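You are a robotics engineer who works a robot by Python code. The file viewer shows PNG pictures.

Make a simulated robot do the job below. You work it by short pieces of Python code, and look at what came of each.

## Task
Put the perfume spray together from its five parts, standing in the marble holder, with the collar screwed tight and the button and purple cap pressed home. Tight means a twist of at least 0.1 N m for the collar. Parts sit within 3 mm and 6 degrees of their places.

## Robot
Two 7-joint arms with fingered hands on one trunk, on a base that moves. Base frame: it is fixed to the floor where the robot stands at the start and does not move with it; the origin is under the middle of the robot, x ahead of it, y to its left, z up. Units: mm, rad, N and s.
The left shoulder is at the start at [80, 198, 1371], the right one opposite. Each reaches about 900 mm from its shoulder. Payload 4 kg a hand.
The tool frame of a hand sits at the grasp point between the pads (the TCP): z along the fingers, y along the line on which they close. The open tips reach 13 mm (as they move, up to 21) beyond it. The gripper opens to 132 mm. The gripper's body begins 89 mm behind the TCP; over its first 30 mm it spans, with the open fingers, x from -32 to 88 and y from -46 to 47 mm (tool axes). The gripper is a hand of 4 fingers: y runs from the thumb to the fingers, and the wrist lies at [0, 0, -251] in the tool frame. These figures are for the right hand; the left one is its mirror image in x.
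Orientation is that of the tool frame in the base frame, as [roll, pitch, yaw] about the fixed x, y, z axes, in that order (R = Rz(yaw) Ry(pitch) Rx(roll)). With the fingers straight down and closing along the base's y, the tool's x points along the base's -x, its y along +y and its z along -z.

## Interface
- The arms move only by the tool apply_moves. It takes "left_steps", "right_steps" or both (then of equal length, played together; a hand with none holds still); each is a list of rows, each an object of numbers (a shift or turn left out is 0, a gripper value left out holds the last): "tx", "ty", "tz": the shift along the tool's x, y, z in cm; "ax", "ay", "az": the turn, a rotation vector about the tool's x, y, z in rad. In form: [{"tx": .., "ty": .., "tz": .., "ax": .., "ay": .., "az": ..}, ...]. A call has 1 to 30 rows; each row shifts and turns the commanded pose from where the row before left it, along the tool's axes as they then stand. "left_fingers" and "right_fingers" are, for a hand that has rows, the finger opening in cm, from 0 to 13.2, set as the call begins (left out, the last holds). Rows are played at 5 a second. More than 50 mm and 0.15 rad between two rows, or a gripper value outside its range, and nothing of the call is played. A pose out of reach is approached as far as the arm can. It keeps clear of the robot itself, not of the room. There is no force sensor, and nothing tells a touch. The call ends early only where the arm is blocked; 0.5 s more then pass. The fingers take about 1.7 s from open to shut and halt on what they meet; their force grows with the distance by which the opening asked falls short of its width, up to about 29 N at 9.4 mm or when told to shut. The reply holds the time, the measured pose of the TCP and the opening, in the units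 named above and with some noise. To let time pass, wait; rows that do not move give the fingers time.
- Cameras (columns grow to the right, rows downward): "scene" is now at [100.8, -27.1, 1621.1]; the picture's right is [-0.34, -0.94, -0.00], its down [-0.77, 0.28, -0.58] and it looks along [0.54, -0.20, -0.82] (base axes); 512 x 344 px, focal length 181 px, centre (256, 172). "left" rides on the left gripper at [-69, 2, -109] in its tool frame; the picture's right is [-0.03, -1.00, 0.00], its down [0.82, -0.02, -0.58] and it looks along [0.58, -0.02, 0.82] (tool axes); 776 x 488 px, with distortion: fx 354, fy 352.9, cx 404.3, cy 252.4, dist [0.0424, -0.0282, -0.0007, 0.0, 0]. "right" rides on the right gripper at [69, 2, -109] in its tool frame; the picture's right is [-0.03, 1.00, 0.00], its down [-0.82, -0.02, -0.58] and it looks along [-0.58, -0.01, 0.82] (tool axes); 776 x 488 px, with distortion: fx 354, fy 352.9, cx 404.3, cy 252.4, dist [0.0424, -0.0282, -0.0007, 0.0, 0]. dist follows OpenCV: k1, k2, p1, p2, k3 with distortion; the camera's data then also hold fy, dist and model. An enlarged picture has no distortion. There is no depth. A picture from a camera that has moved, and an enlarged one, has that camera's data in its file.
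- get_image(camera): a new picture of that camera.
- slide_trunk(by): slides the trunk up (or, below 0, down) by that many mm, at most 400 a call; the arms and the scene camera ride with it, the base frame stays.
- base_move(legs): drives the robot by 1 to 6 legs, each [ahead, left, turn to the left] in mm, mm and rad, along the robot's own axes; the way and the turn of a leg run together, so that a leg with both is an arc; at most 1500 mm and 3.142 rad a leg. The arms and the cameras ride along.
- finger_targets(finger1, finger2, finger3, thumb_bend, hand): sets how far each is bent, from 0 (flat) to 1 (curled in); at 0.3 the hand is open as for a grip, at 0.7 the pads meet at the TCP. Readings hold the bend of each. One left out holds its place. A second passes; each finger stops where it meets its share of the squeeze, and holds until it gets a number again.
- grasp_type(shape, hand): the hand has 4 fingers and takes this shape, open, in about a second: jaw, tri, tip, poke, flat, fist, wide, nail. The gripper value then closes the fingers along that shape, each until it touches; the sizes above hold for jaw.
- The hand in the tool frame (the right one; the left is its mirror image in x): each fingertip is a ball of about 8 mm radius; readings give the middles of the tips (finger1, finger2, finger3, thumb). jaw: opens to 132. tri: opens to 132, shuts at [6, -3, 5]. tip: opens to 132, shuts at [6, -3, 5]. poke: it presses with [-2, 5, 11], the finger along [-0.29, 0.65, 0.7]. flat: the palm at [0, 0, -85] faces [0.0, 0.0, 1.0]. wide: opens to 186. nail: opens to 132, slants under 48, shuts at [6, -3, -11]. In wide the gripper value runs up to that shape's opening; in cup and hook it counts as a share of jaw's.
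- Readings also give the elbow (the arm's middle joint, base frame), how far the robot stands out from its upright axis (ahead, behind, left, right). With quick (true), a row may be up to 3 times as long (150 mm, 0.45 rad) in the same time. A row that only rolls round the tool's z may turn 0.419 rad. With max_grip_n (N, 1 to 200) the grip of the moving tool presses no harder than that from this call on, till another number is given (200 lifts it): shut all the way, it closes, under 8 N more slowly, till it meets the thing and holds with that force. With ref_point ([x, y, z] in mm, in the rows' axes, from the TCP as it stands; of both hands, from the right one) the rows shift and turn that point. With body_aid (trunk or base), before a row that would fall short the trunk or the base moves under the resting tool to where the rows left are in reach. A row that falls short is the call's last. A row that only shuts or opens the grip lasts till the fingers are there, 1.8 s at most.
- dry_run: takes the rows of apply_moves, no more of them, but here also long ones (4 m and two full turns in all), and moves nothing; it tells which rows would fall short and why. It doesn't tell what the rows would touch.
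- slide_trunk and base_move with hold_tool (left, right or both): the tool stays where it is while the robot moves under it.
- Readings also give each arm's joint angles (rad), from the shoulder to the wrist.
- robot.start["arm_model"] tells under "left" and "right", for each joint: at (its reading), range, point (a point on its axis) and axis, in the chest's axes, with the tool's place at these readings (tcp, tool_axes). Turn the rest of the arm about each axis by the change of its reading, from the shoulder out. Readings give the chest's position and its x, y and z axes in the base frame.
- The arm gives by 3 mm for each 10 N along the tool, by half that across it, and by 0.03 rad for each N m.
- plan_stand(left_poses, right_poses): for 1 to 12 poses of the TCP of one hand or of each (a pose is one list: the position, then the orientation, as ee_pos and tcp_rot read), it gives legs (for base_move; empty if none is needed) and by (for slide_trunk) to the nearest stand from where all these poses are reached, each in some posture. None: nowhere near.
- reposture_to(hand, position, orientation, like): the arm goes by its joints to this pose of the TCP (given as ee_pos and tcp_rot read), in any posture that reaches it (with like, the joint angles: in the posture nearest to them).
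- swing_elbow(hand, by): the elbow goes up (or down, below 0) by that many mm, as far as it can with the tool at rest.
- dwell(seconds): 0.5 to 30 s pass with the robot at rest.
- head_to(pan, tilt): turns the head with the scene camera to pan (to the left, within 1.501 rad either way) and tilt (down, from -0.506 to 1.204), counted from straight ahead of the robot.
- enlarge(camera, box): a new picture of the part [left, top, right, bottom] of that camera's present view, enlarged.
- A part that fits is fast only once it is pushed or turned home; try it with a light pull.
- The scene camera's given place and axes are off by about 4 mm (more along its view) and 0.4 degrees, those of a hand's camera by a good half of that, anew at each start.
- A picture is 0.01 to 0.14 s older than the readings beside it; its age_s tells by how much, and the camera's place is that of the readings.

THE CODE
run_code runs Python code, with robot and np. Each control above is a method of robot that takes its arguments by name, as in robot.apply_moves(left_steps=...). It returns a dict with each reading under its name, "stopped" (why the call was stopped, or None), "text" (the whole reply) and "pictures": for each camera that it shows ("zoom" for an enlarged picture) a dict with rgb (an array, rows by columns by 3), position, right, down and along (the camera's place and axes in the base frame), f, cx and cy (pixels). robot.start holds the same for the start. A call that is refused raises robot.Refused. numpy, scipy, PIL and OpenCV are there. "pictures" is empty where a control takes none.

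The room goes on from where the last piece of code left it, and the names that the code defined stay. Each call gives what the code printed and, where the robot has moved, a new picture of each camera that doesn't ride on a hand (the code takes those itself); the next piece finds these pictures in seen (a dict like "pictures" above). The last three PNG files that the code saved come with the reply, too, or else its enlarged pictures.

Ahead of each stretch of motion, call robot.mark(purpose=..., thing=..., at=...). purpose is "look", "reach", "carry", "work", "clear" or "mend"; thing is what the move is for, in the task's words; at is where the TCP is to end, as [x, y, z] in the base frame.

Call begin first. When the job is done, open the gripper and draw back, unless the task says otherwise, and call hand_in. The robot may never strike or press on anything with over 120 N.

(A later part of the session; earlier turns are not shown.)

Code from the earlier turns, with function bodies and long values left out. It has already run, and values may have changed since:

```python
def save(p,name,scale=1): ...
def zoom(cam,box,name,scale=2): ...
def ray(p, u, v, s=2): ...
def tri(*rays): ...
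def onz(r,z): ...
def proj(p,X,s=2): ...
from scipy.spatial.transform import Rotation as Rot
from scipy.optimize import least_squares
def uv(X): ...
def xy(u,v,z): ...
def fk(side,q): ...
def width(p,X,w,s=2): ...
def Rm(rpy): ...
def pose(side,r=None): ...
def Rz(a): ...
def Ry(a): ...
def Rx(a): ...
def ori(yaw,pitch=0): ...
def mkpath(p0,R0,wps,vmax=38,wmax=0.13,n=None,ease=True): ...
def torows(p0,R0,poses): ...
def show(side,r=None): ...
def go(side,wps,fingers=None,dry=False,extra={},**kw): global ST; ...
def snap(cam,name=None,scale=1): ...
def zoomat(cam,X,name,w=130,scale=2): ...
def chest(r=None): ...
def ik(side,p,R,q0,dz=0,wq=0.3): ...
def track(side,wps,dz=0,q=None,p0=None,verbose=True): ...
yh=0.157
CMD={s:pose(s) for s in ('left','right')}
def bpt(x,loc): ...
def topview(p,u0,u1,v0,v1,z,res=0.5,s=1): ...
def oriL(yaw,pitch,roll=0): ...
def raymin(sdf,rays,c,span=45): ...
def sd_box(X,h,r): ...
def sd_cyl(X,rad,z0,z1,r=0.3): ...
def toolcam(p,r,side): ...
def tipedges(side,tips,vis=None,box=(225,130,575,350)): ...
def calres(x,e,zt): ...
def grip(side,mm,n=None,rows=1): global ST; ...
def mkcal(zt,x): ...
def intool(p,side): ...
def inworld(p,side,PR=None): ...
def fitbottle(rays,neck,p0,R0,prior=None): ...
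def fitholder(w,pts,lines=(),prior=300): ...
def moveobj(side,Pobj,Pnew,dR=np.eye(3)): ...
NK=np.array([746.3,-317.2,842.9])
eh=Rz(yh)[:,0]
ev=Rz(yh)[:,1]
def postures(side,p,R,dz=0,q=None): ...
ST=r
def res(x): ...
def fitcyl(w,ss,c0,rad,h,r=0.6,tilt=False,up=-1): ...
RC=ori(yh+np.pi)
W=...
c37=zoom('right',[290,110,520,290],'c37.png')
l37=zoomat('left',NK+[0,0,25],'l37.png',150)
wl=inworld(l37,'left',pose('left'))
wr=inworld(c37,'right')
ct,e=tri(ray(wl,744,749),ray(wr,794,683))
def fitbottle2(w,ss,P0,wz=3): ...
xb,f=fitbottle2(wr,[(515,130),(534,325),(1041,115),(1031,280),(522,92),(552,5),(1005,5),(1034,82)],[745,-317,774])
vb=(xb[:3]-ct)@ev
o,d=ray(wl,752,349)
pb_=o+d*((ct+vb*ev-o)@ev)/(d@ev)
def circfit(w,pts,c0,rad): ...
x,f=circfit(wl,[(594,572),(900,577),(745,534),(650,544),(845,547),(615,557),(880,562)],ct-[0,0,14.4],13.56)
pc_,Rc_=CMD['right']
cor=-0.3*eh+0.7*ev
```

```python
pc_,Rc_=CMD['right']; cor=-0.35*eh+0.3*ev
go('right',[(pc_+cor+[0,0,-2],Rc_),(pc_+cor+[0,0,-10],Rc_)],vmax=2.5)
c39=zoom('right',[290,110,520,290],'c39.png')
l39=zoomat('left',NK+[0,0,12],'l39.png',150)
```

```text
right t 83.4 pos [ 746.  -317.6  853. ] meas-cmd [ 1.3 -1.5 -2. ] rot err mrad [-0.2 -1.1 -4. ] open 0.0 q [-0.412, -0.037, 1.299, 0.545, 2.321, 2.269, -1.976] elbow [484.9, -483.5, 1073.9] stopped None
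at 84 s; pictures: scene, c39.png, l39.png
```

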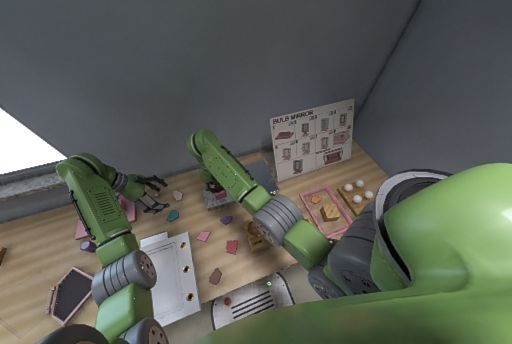

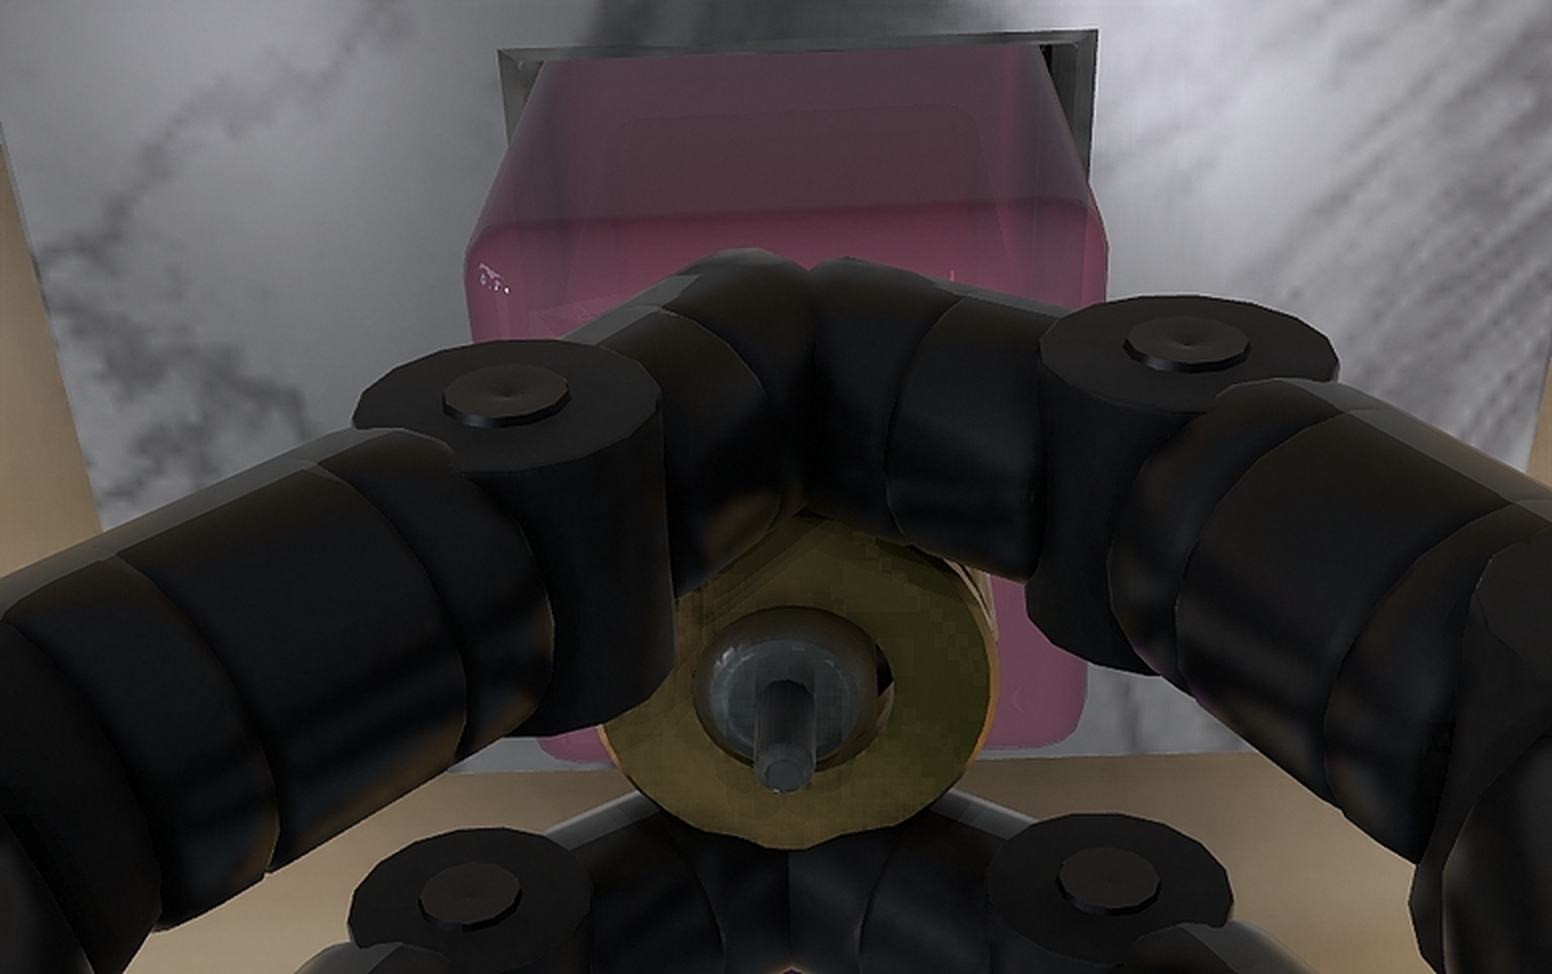

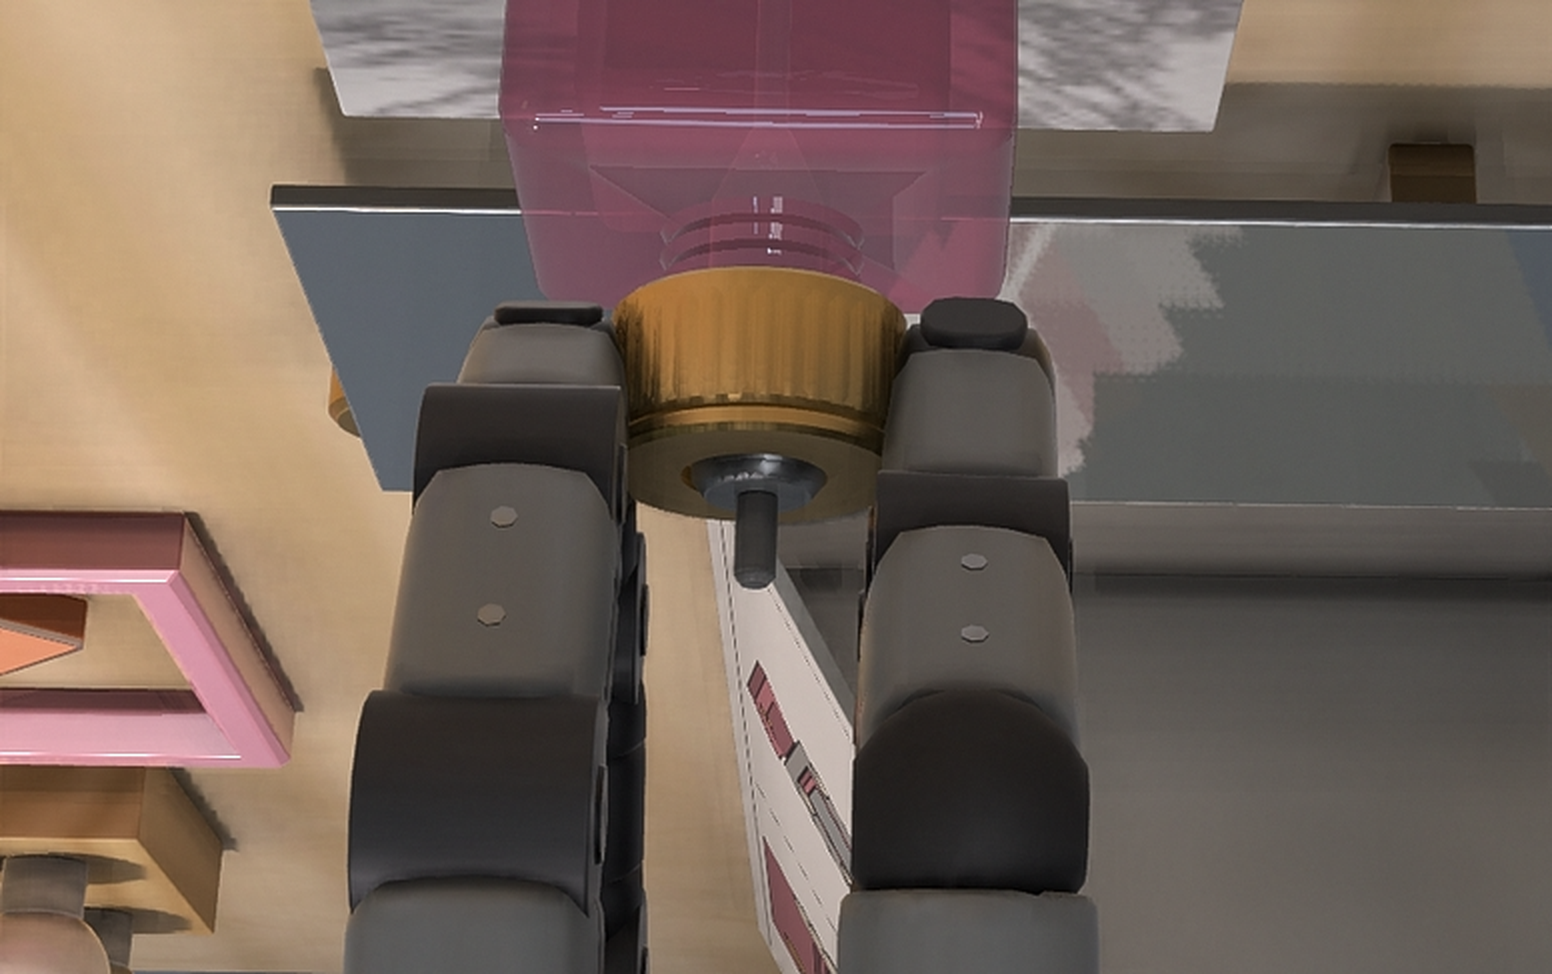

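```python
print(ST['right_fingertips'],ST['right_bend'])
robot.mark(purpose='work',thing='collar',at=[745,-316,852])
def twist(side,ang,dz,step=0.2,extra={}):
    global ST
    n=int(np.ceil(abs(ang)/step)); p0,R0=CMD[side]
    rows=[dict(az=ang/n,tz=dz/10/n) for i in range(n)]
    r=robot.apply_moves(**{side+'_steps':rows},**extra); ST=r; CMD[side]=(p0+R0[:,2]*dz,R0@Rz(ang)); show(side); print('  tips',r[side+'_fingertips']); return r
twist('right',np.pi/2,0.6,0.14)
c40=zoom('right',[290,110,520,290],'c40.png')
l40=zoomat('left',NK+[0,0,12],'l40.png',150)
```

```text
[[17.6, 4.2, 4.5], [-19.0, 2.3, 3.6], [-17.8, -3.2, 2.6], [18.8, -2.2, 4.4]] [0.72, 0.73, 0.72, 0.7]
right t 87.2 pos [ 744.2 -317.3  852.8] meas-cmd [-0.5 -1.2 -1.6] rot err mrad [-0.4  2.6 -3.2] open 0.0 q [-0.414, 0.031, 1.047, 0.826, 2.192, 2.454, -0.534] elbow [490.6, -477.0, 1036.6] stopped None
  tips [[18.1, 2.7, 3.8], [-18.0, 3.0, 3.0], [-17.8, -4.1, 3.1], [20.5, -2.4, 3.8]]
at 87 s; pictures: scene, c40.png, l40.png
```

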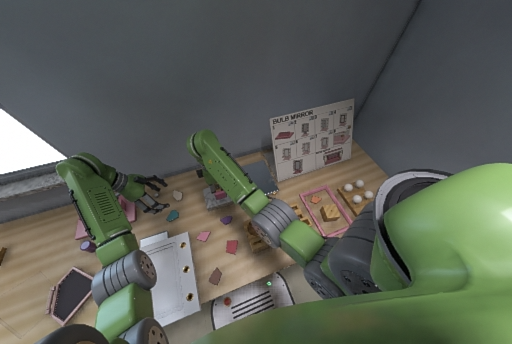

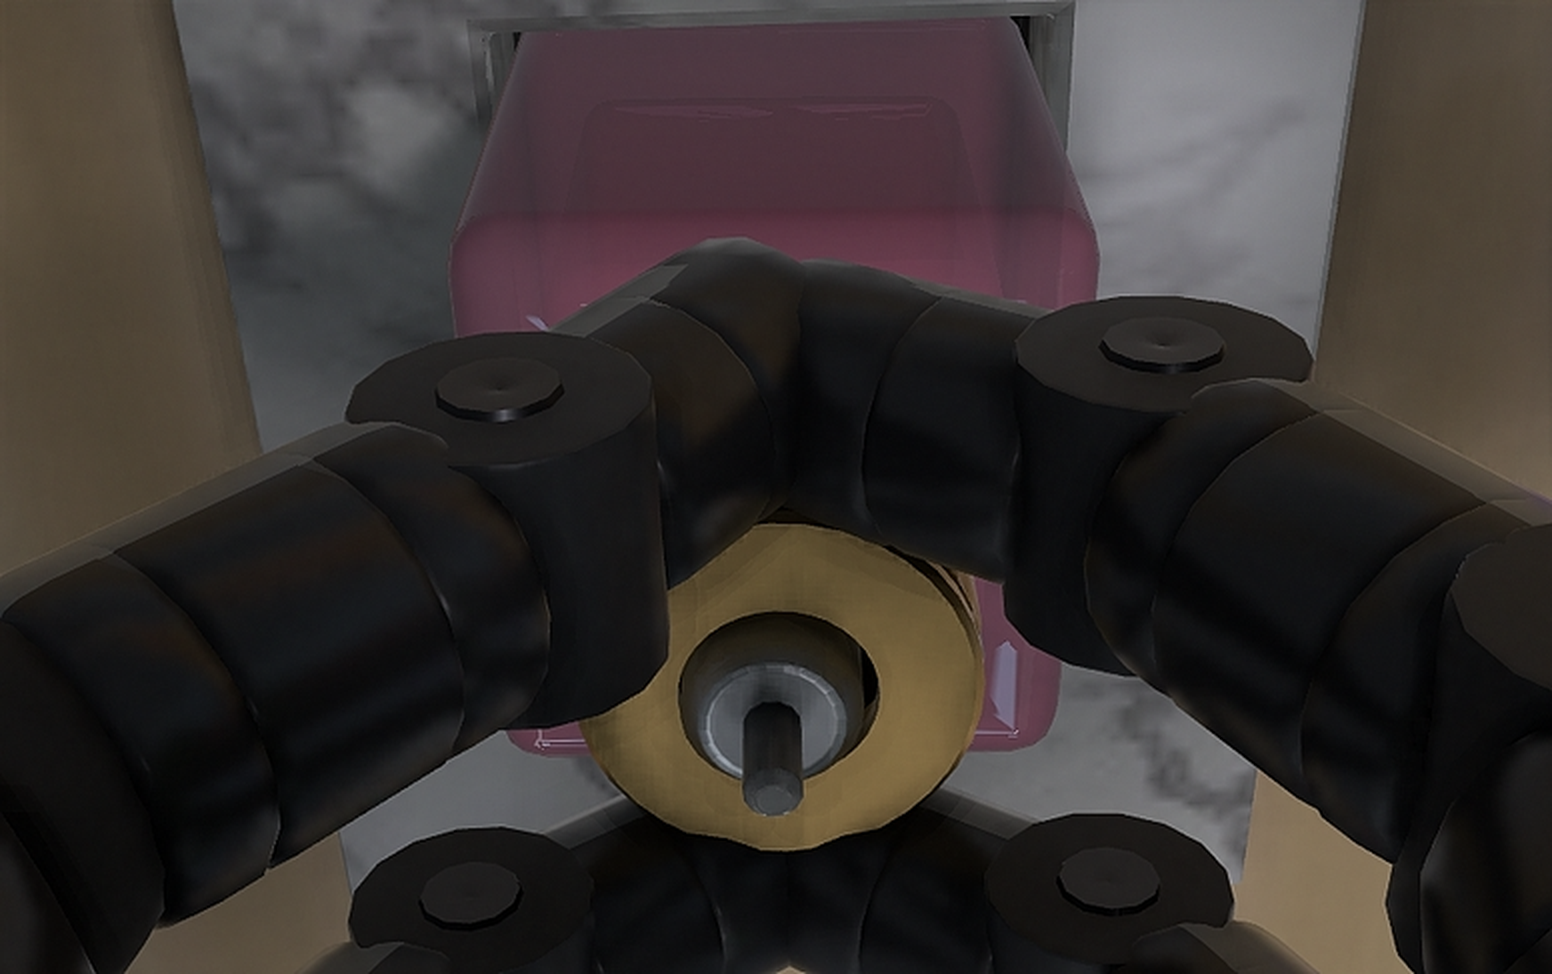

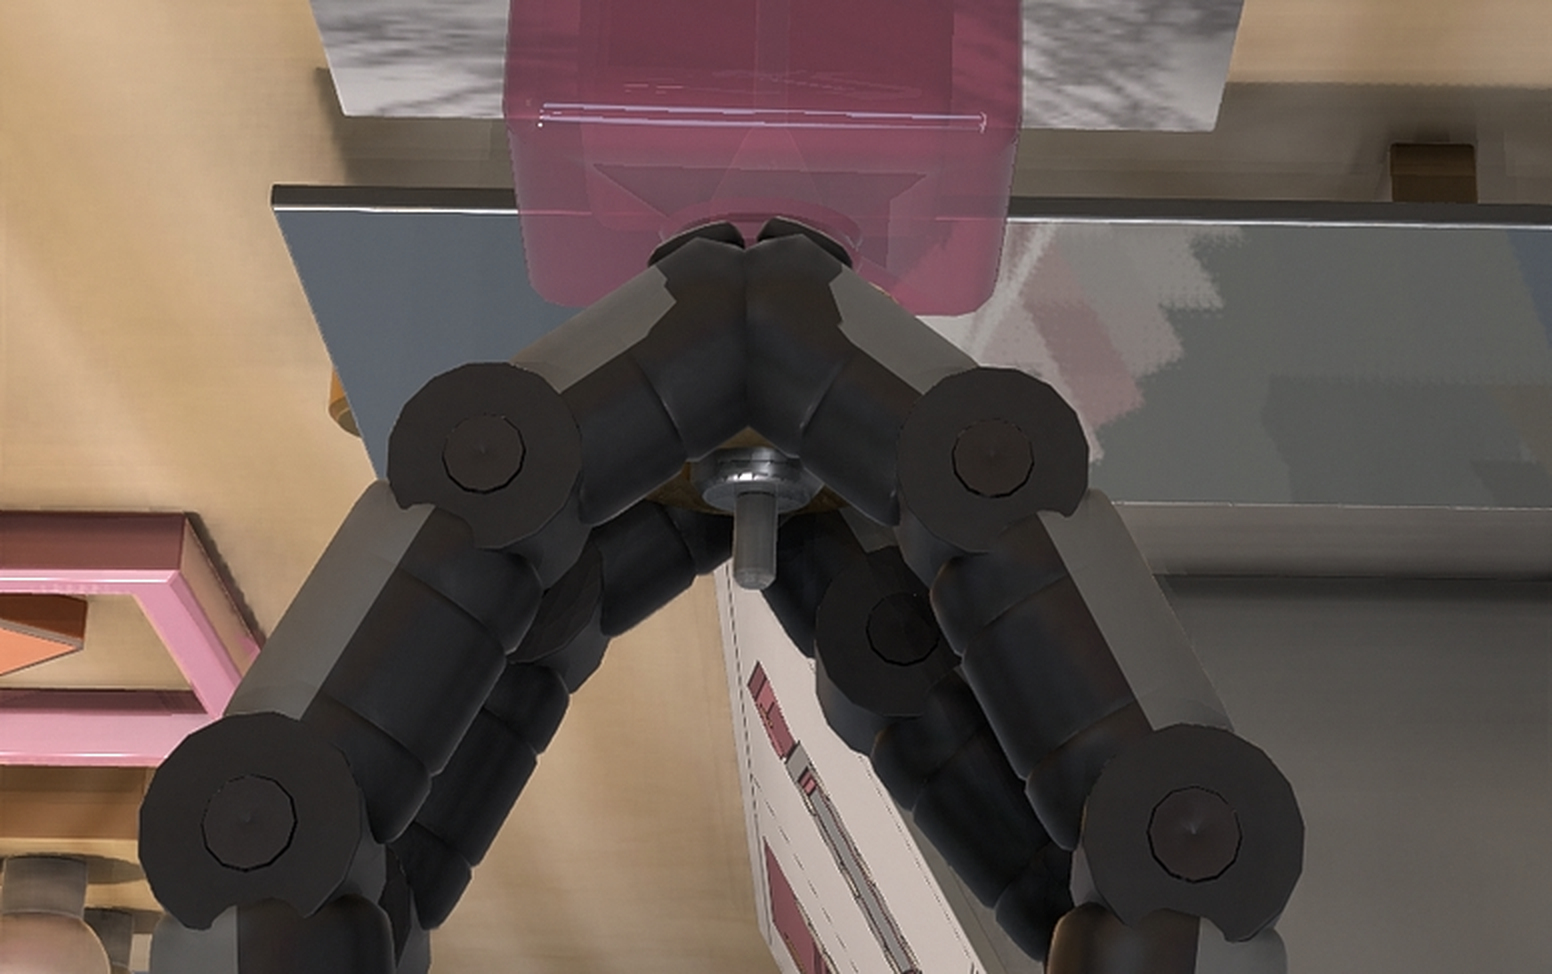

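```python
twist('right',np.pi/2,0.7,0.18)
c41=zoom('right',[290,110,520,290],'c41.png')
l41=zoomat('left',NK+[0,0,12],'l41.png',150)
```

```text
right t 89.7 pos [ 745.7 -317.6  851.3] meas-cmd [ 1.  -1.5 -2.4] rot err mrad [-0.3  6.  -1.4] open 0.0 q [-0.412, 0.145, 0.75, 1.1, 2.032, 2.658, 0.873] elbow [496.9, -475.8, 1012.3] stopped None
  tips [[18.0, 2.5, 3.1], [-18.4, 1.2, 3.2], [-18.4, -4.6, 4.9], [21.0, -2.8, 5.1]]
at 91 s; pictures: scene, c41.png, l41.png
```

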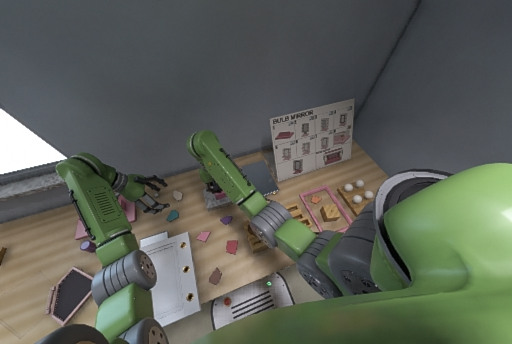

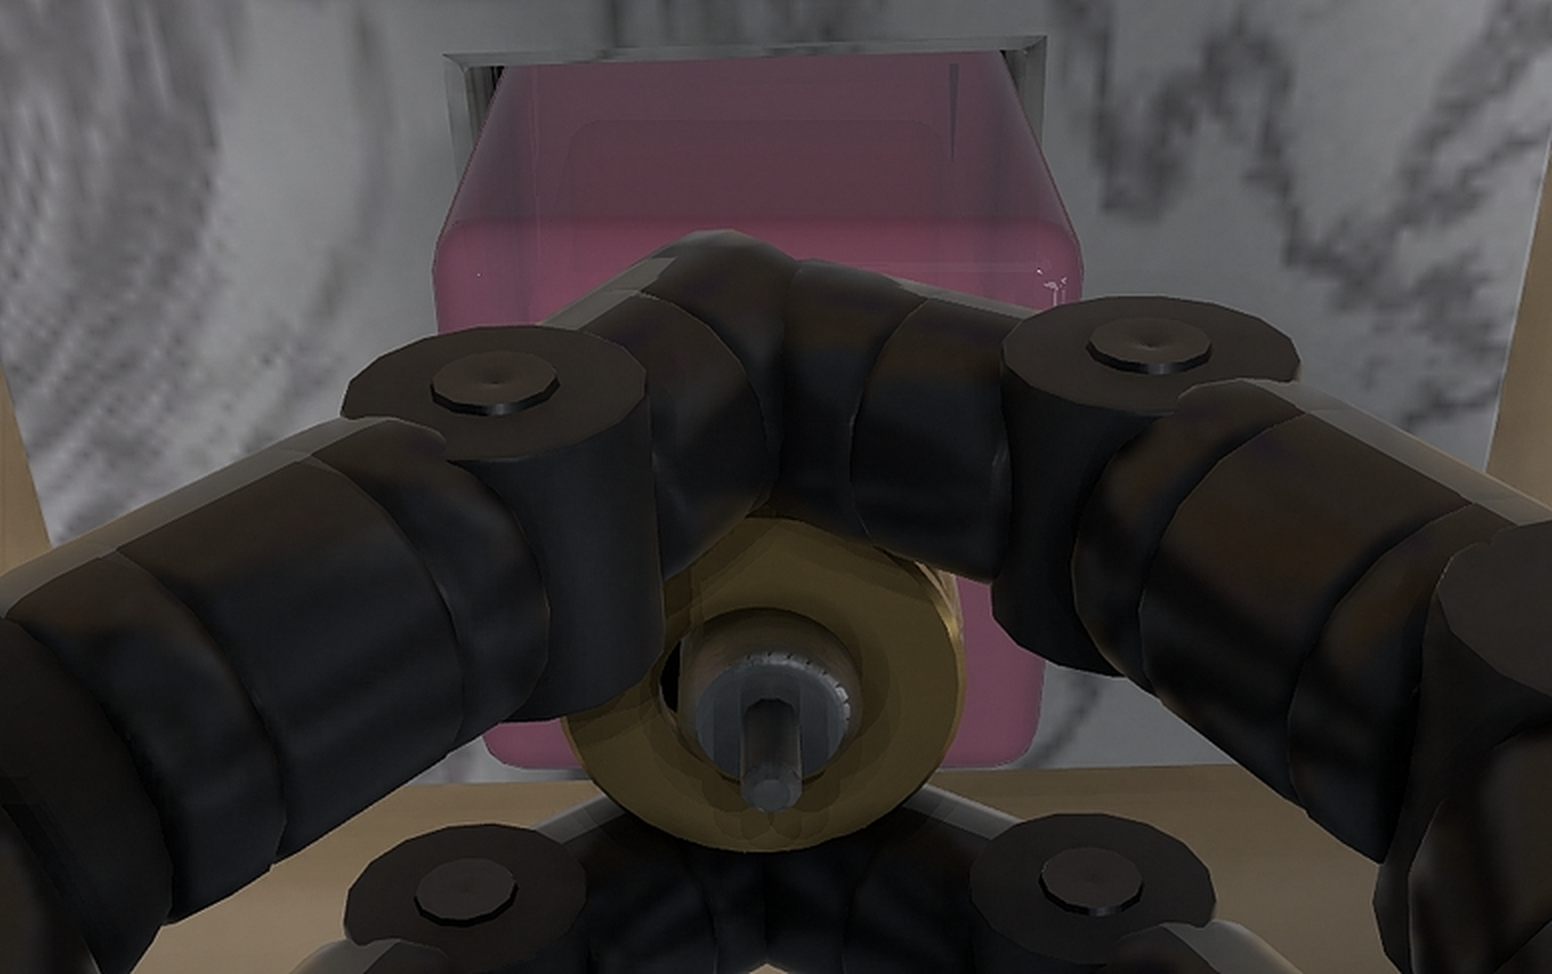

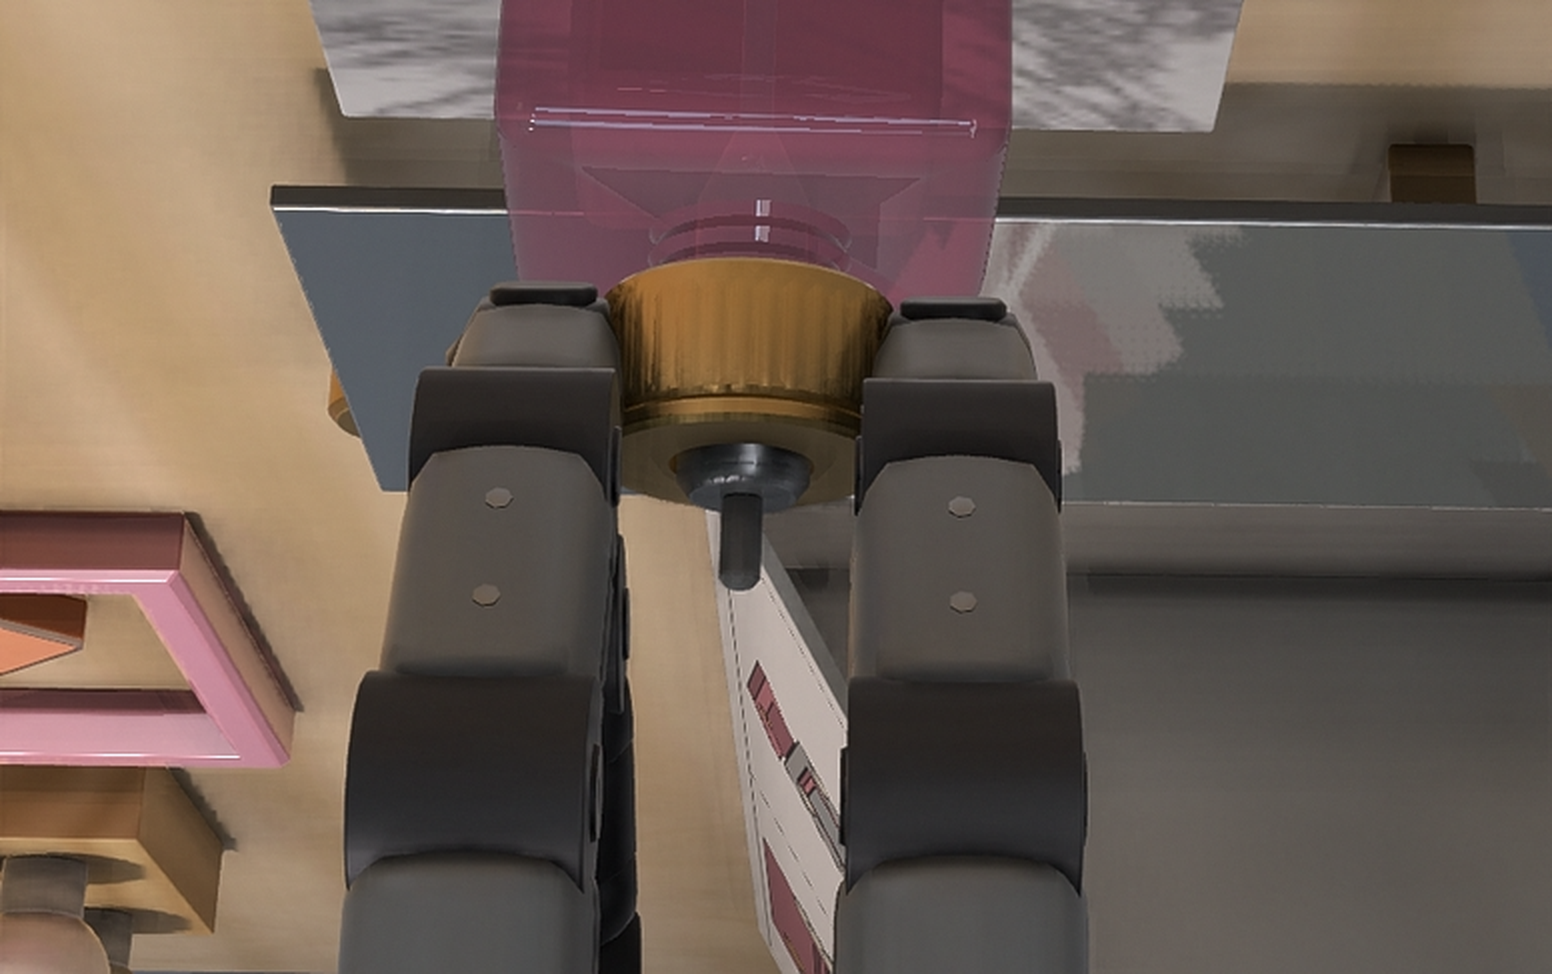

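```python
twist('right',np.pi/2,0.6,0.18)
c42=zoom('right',[290,110,520,290],'c42.png')
l42=zoomat('left',NK+[0,0,12],'l42.png',150)
```

```text
right t 95.3 pos [ 745.  -317.9  850.2] meas-cmd [ 0.3 -1.8 -2.9] rot err mrad [-1.2  1.4 -8.8] open 0.0 q [-0.41, 0.232, 0.524, 1.276, 1.946, 2.752, 2.365] elbow [497.3, -475.7, 999.5] stopped None
  tips [[17.9, 2.7, 4.0], [-18.6, 3.6, 3.6], [-18.0, -2.4, 3.7], [19.6, -1.9, 4.9]]
at 95 s; pictures: scene, c42.png, l42.png
```

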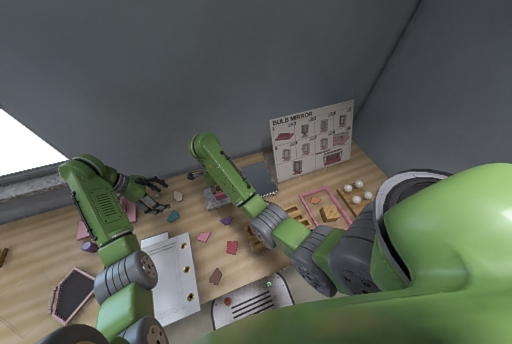

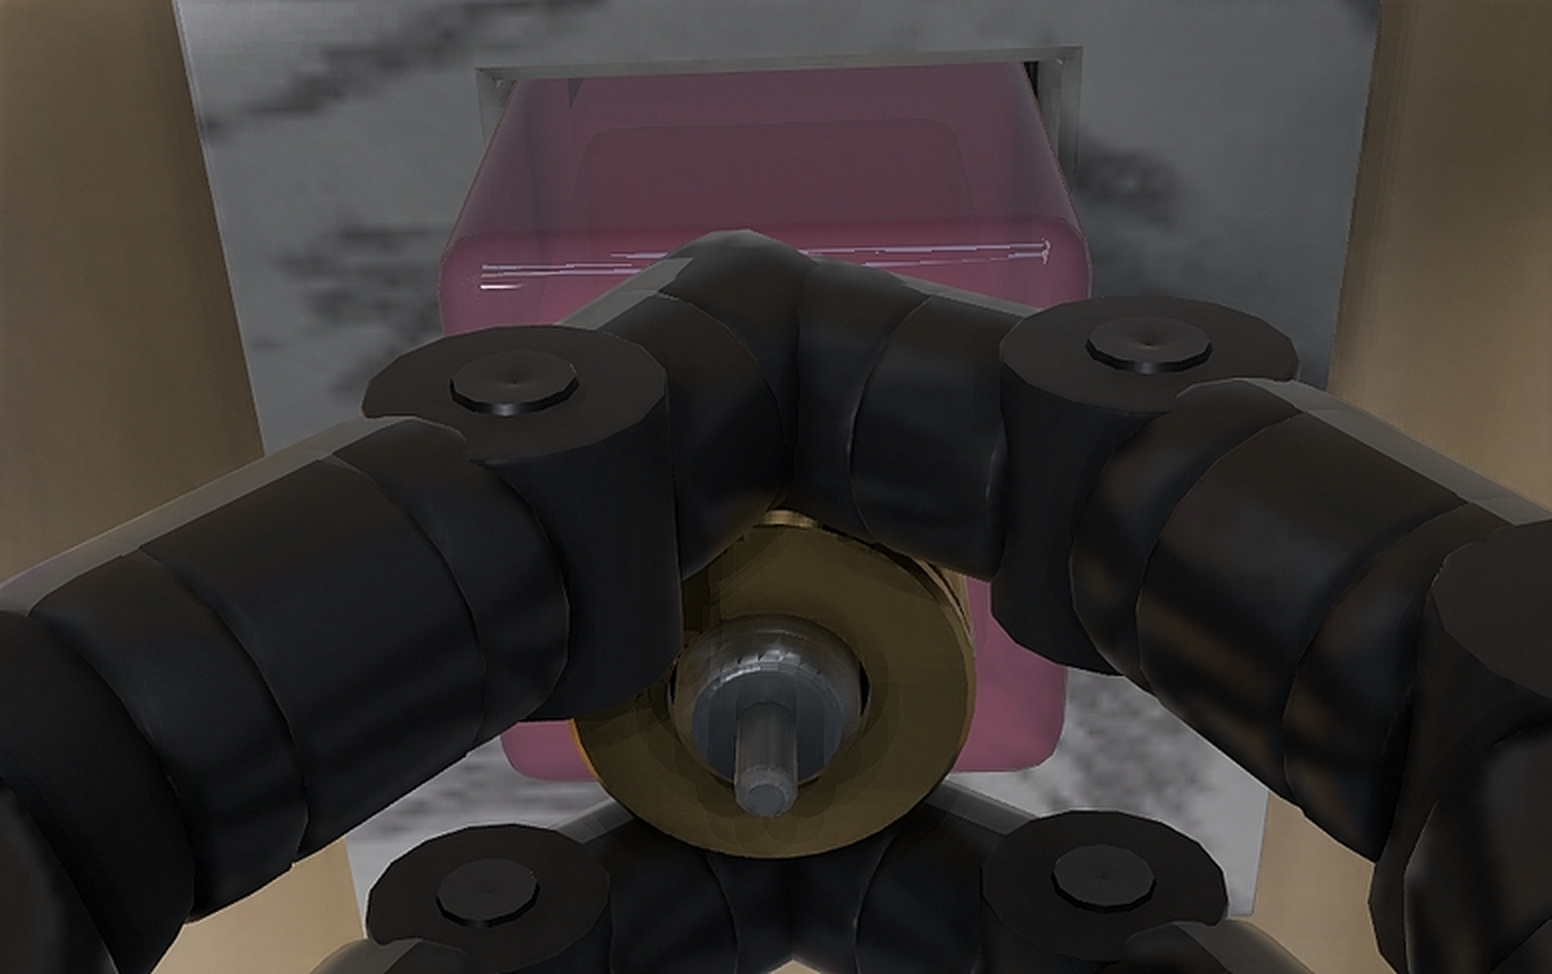

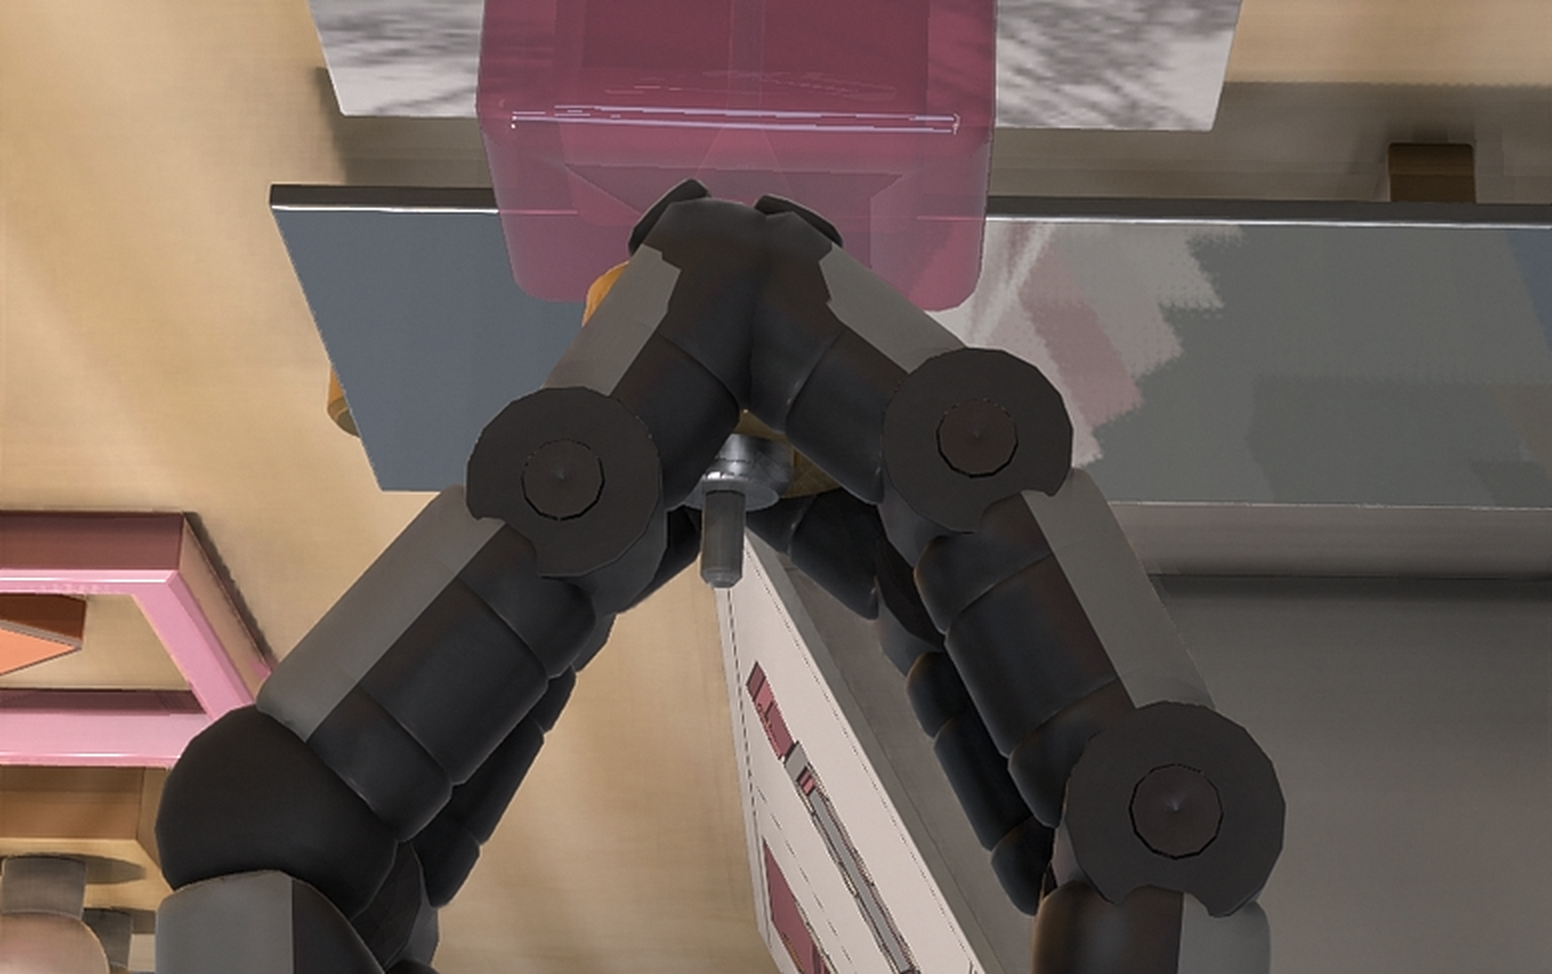

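```python
def rewind(side,ang,opening=24,dz=0.0):
    global ST
    n=int(np.ceil(ang/0.40)); p0,R0=CMD[side]
    rows=[dict(tz=0.0)]*2+[dict(tz=dz/10)]+[dict(az=-ang/n)]*n
    r=robot.apply_moves(**{side+'_steps':rows,side+'_fingers':opening/10}); ST=r; CMD[side]=(p0+R0[:,2]*dz,R0@Rz(-ang)); show(side); print('  tips',r[side+'_fingertips']); return r
print(robot.dry_run(right_steps=[dict(az=-0.4)]*13)['text'])
rewind('right',3*np.pi/2+0.45)
c43=zoom('right',[290,110,520,290],'c43.png')
l43=zoomat('left',NK+[0,0,12],'l43.png',150)
```

```text
every row is in reach
right fingertips at the last pose, as now bent (base frame): [[762.0, -308.0, 846.0], [733.0, -330.0, 846.0], [729.0, -325.0, 846.0], [760.0, -303.0, 845.0]]
right t 99.6 pos [ 745.  -316.7  849.5] meas-cmd [ 0.3 -0.6 -3.6] rot err mrad [1.6 2.3 4. ] open 26.0 q [-0.412, -0.04, 1.255, 0.532, 2.382, 2.173, -2.372] elbow [482.5, -484.7, 1084.3] stopped None
  tips [[17.8, 20.1, 5.3], [-18.2, 20.0, 5.3], [-18.2, -20.9, 4.7], [19.0, -20.1, 4.8]]
at 100 s; pictures: scene, c43.png, l43.png
```

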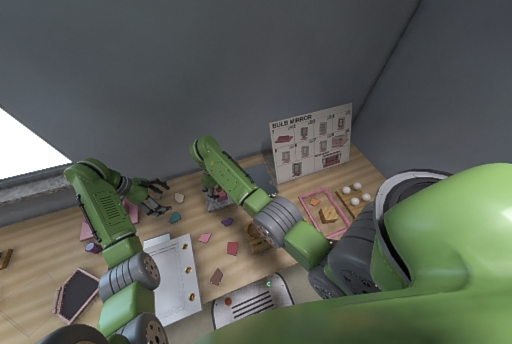

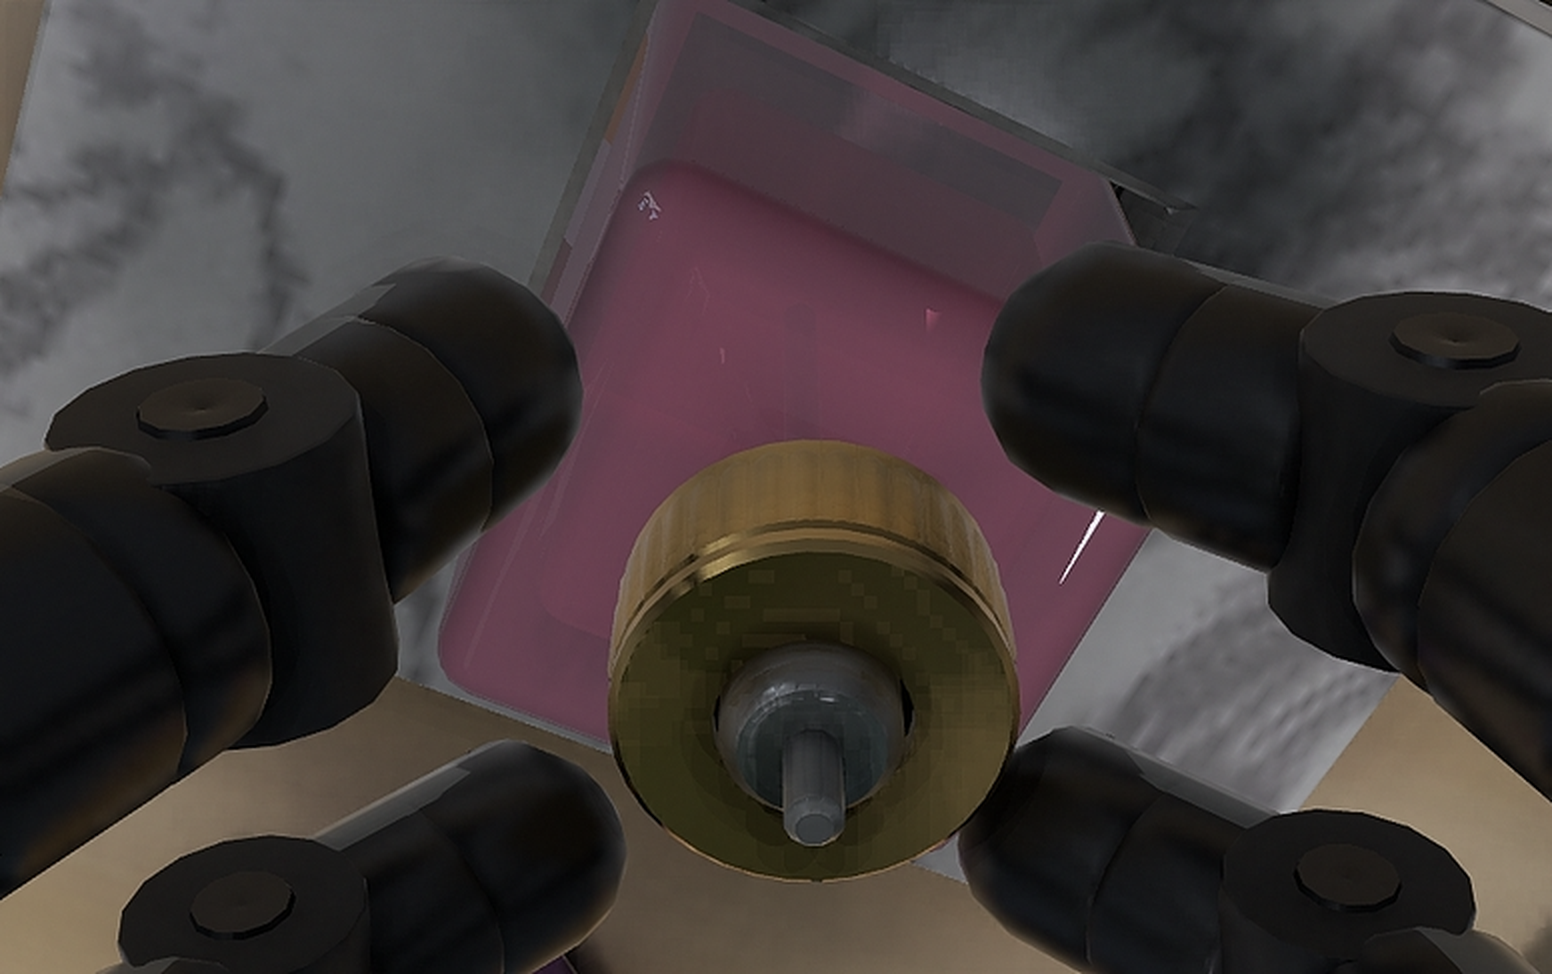

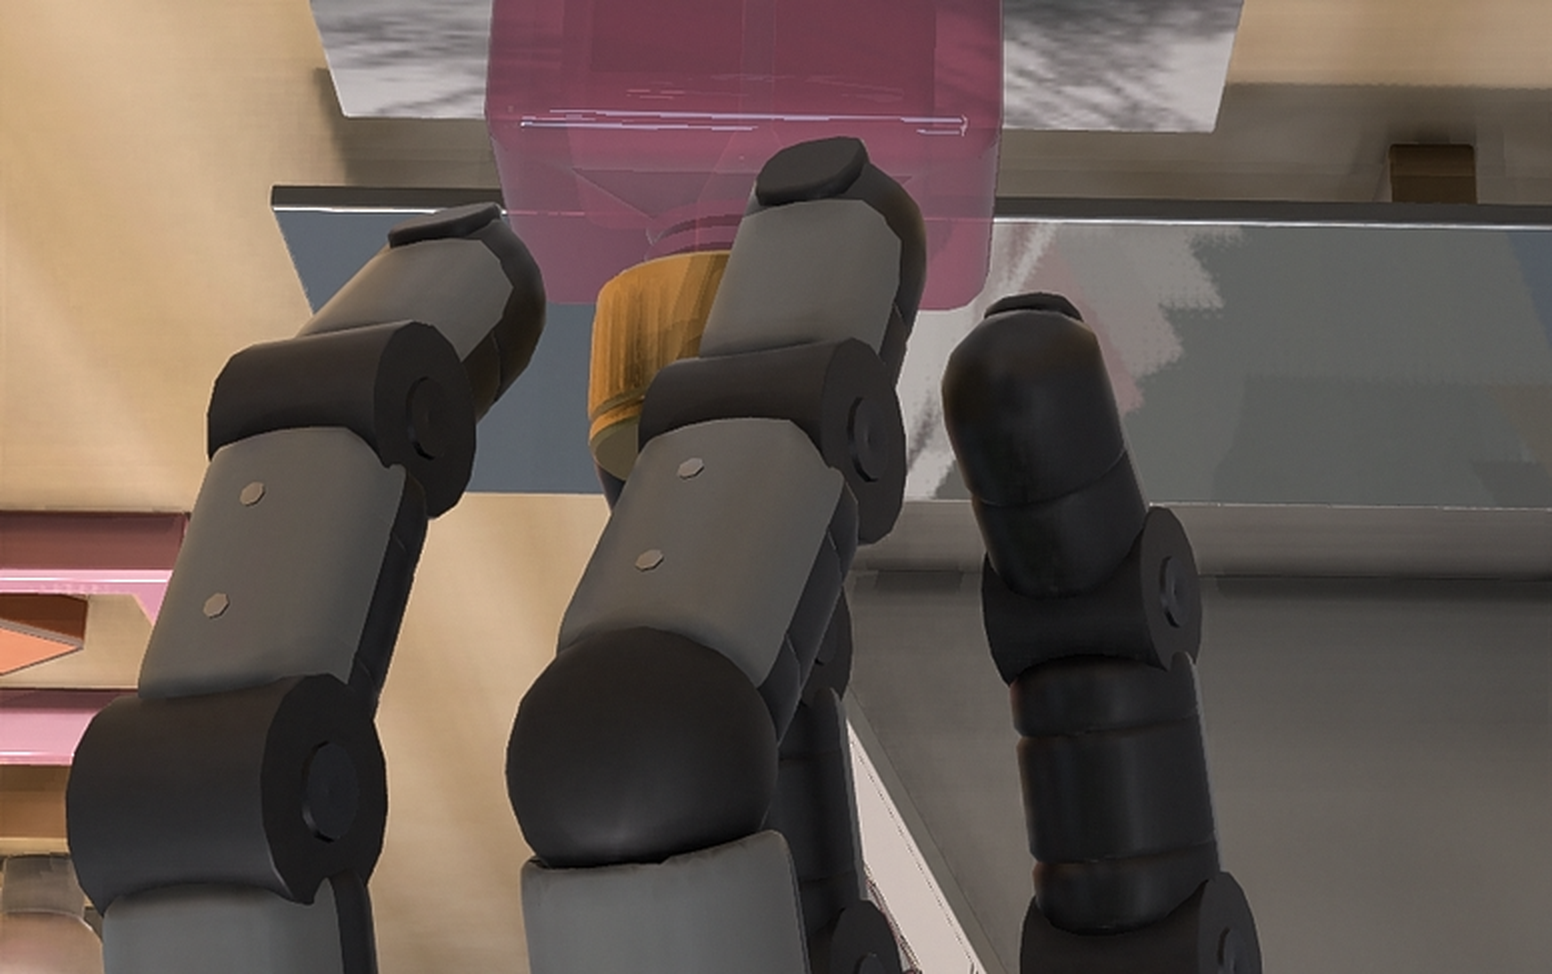

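```python
x,f=fitcyl(intool(c43,'right'),[(815,439),(700,472),(930,472),(620,590),(1007,590),(608,720),(1020,720),(815,882),(665,828),(965,825)],[0,0,2],13.56,14.2)
print(np.round(x,2).tolist(),f)
print(CMD['right'][1]@np.array([x[0],x[1],0]))
```

```text
[-1.29, 1.51, -2.95, -0.0, 0.0] [-0.  -0.1  0.   0.1  0.2 -0.  -0.2  0.1 -0.  -0.1 -0.   0. ]
[-0.2 -2.   0. ]
at 100 s; pictures: none, as the robot has not moved
```

```python
pc_,Rc_=CMD['right']
go('right',[(pc_+Rc_@np.array([-0.8,1.3,-4.3]),Rc_)])
c44=zoom('right',[290,110,520,290],'c44.png')
grip('right',0,10)
c45=zoom('right',[290,110,520,290],'c45.png')
l45=zoomat('left',NK+[0,0,12],'l45.png',150)
```

```text
right t 100.2 pos [ 744.7 -319.3  854. ] meas-cmd [-0.1 -1.7 -3.4] rot err mrad [ 1.8  3.7 -2. ] open 26.0 q [-0.408, -0.045, 1.269, 0.534, 2.375, 2.189, -2.379] elbow [485.5, -484.1, 1084.5] stopped None
right t 101.7 pos [ 744.8 -319.2  853.9] meas-cmd [ 0.  -1.6 -3.5] rot err mrad [ 1.8  3.7 -4. ] open 0.0 q [-0.408, -0.045, 1.269, 0.534, 2.374, 2.189, -2.379] elbow [485.5, -484.1, 1084.5] stopped None
  tips [[17.7, 6.9, 6.4], [-18.1, 8.3, 5.7], [-18.0, -6.5, 5.9], [18.8, -7.5, 4.5]] bend [0.7, 0.7, 0.7, 0.7]
at 102 s; pictures: scene, c44.png, c45.png, l45.png
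```

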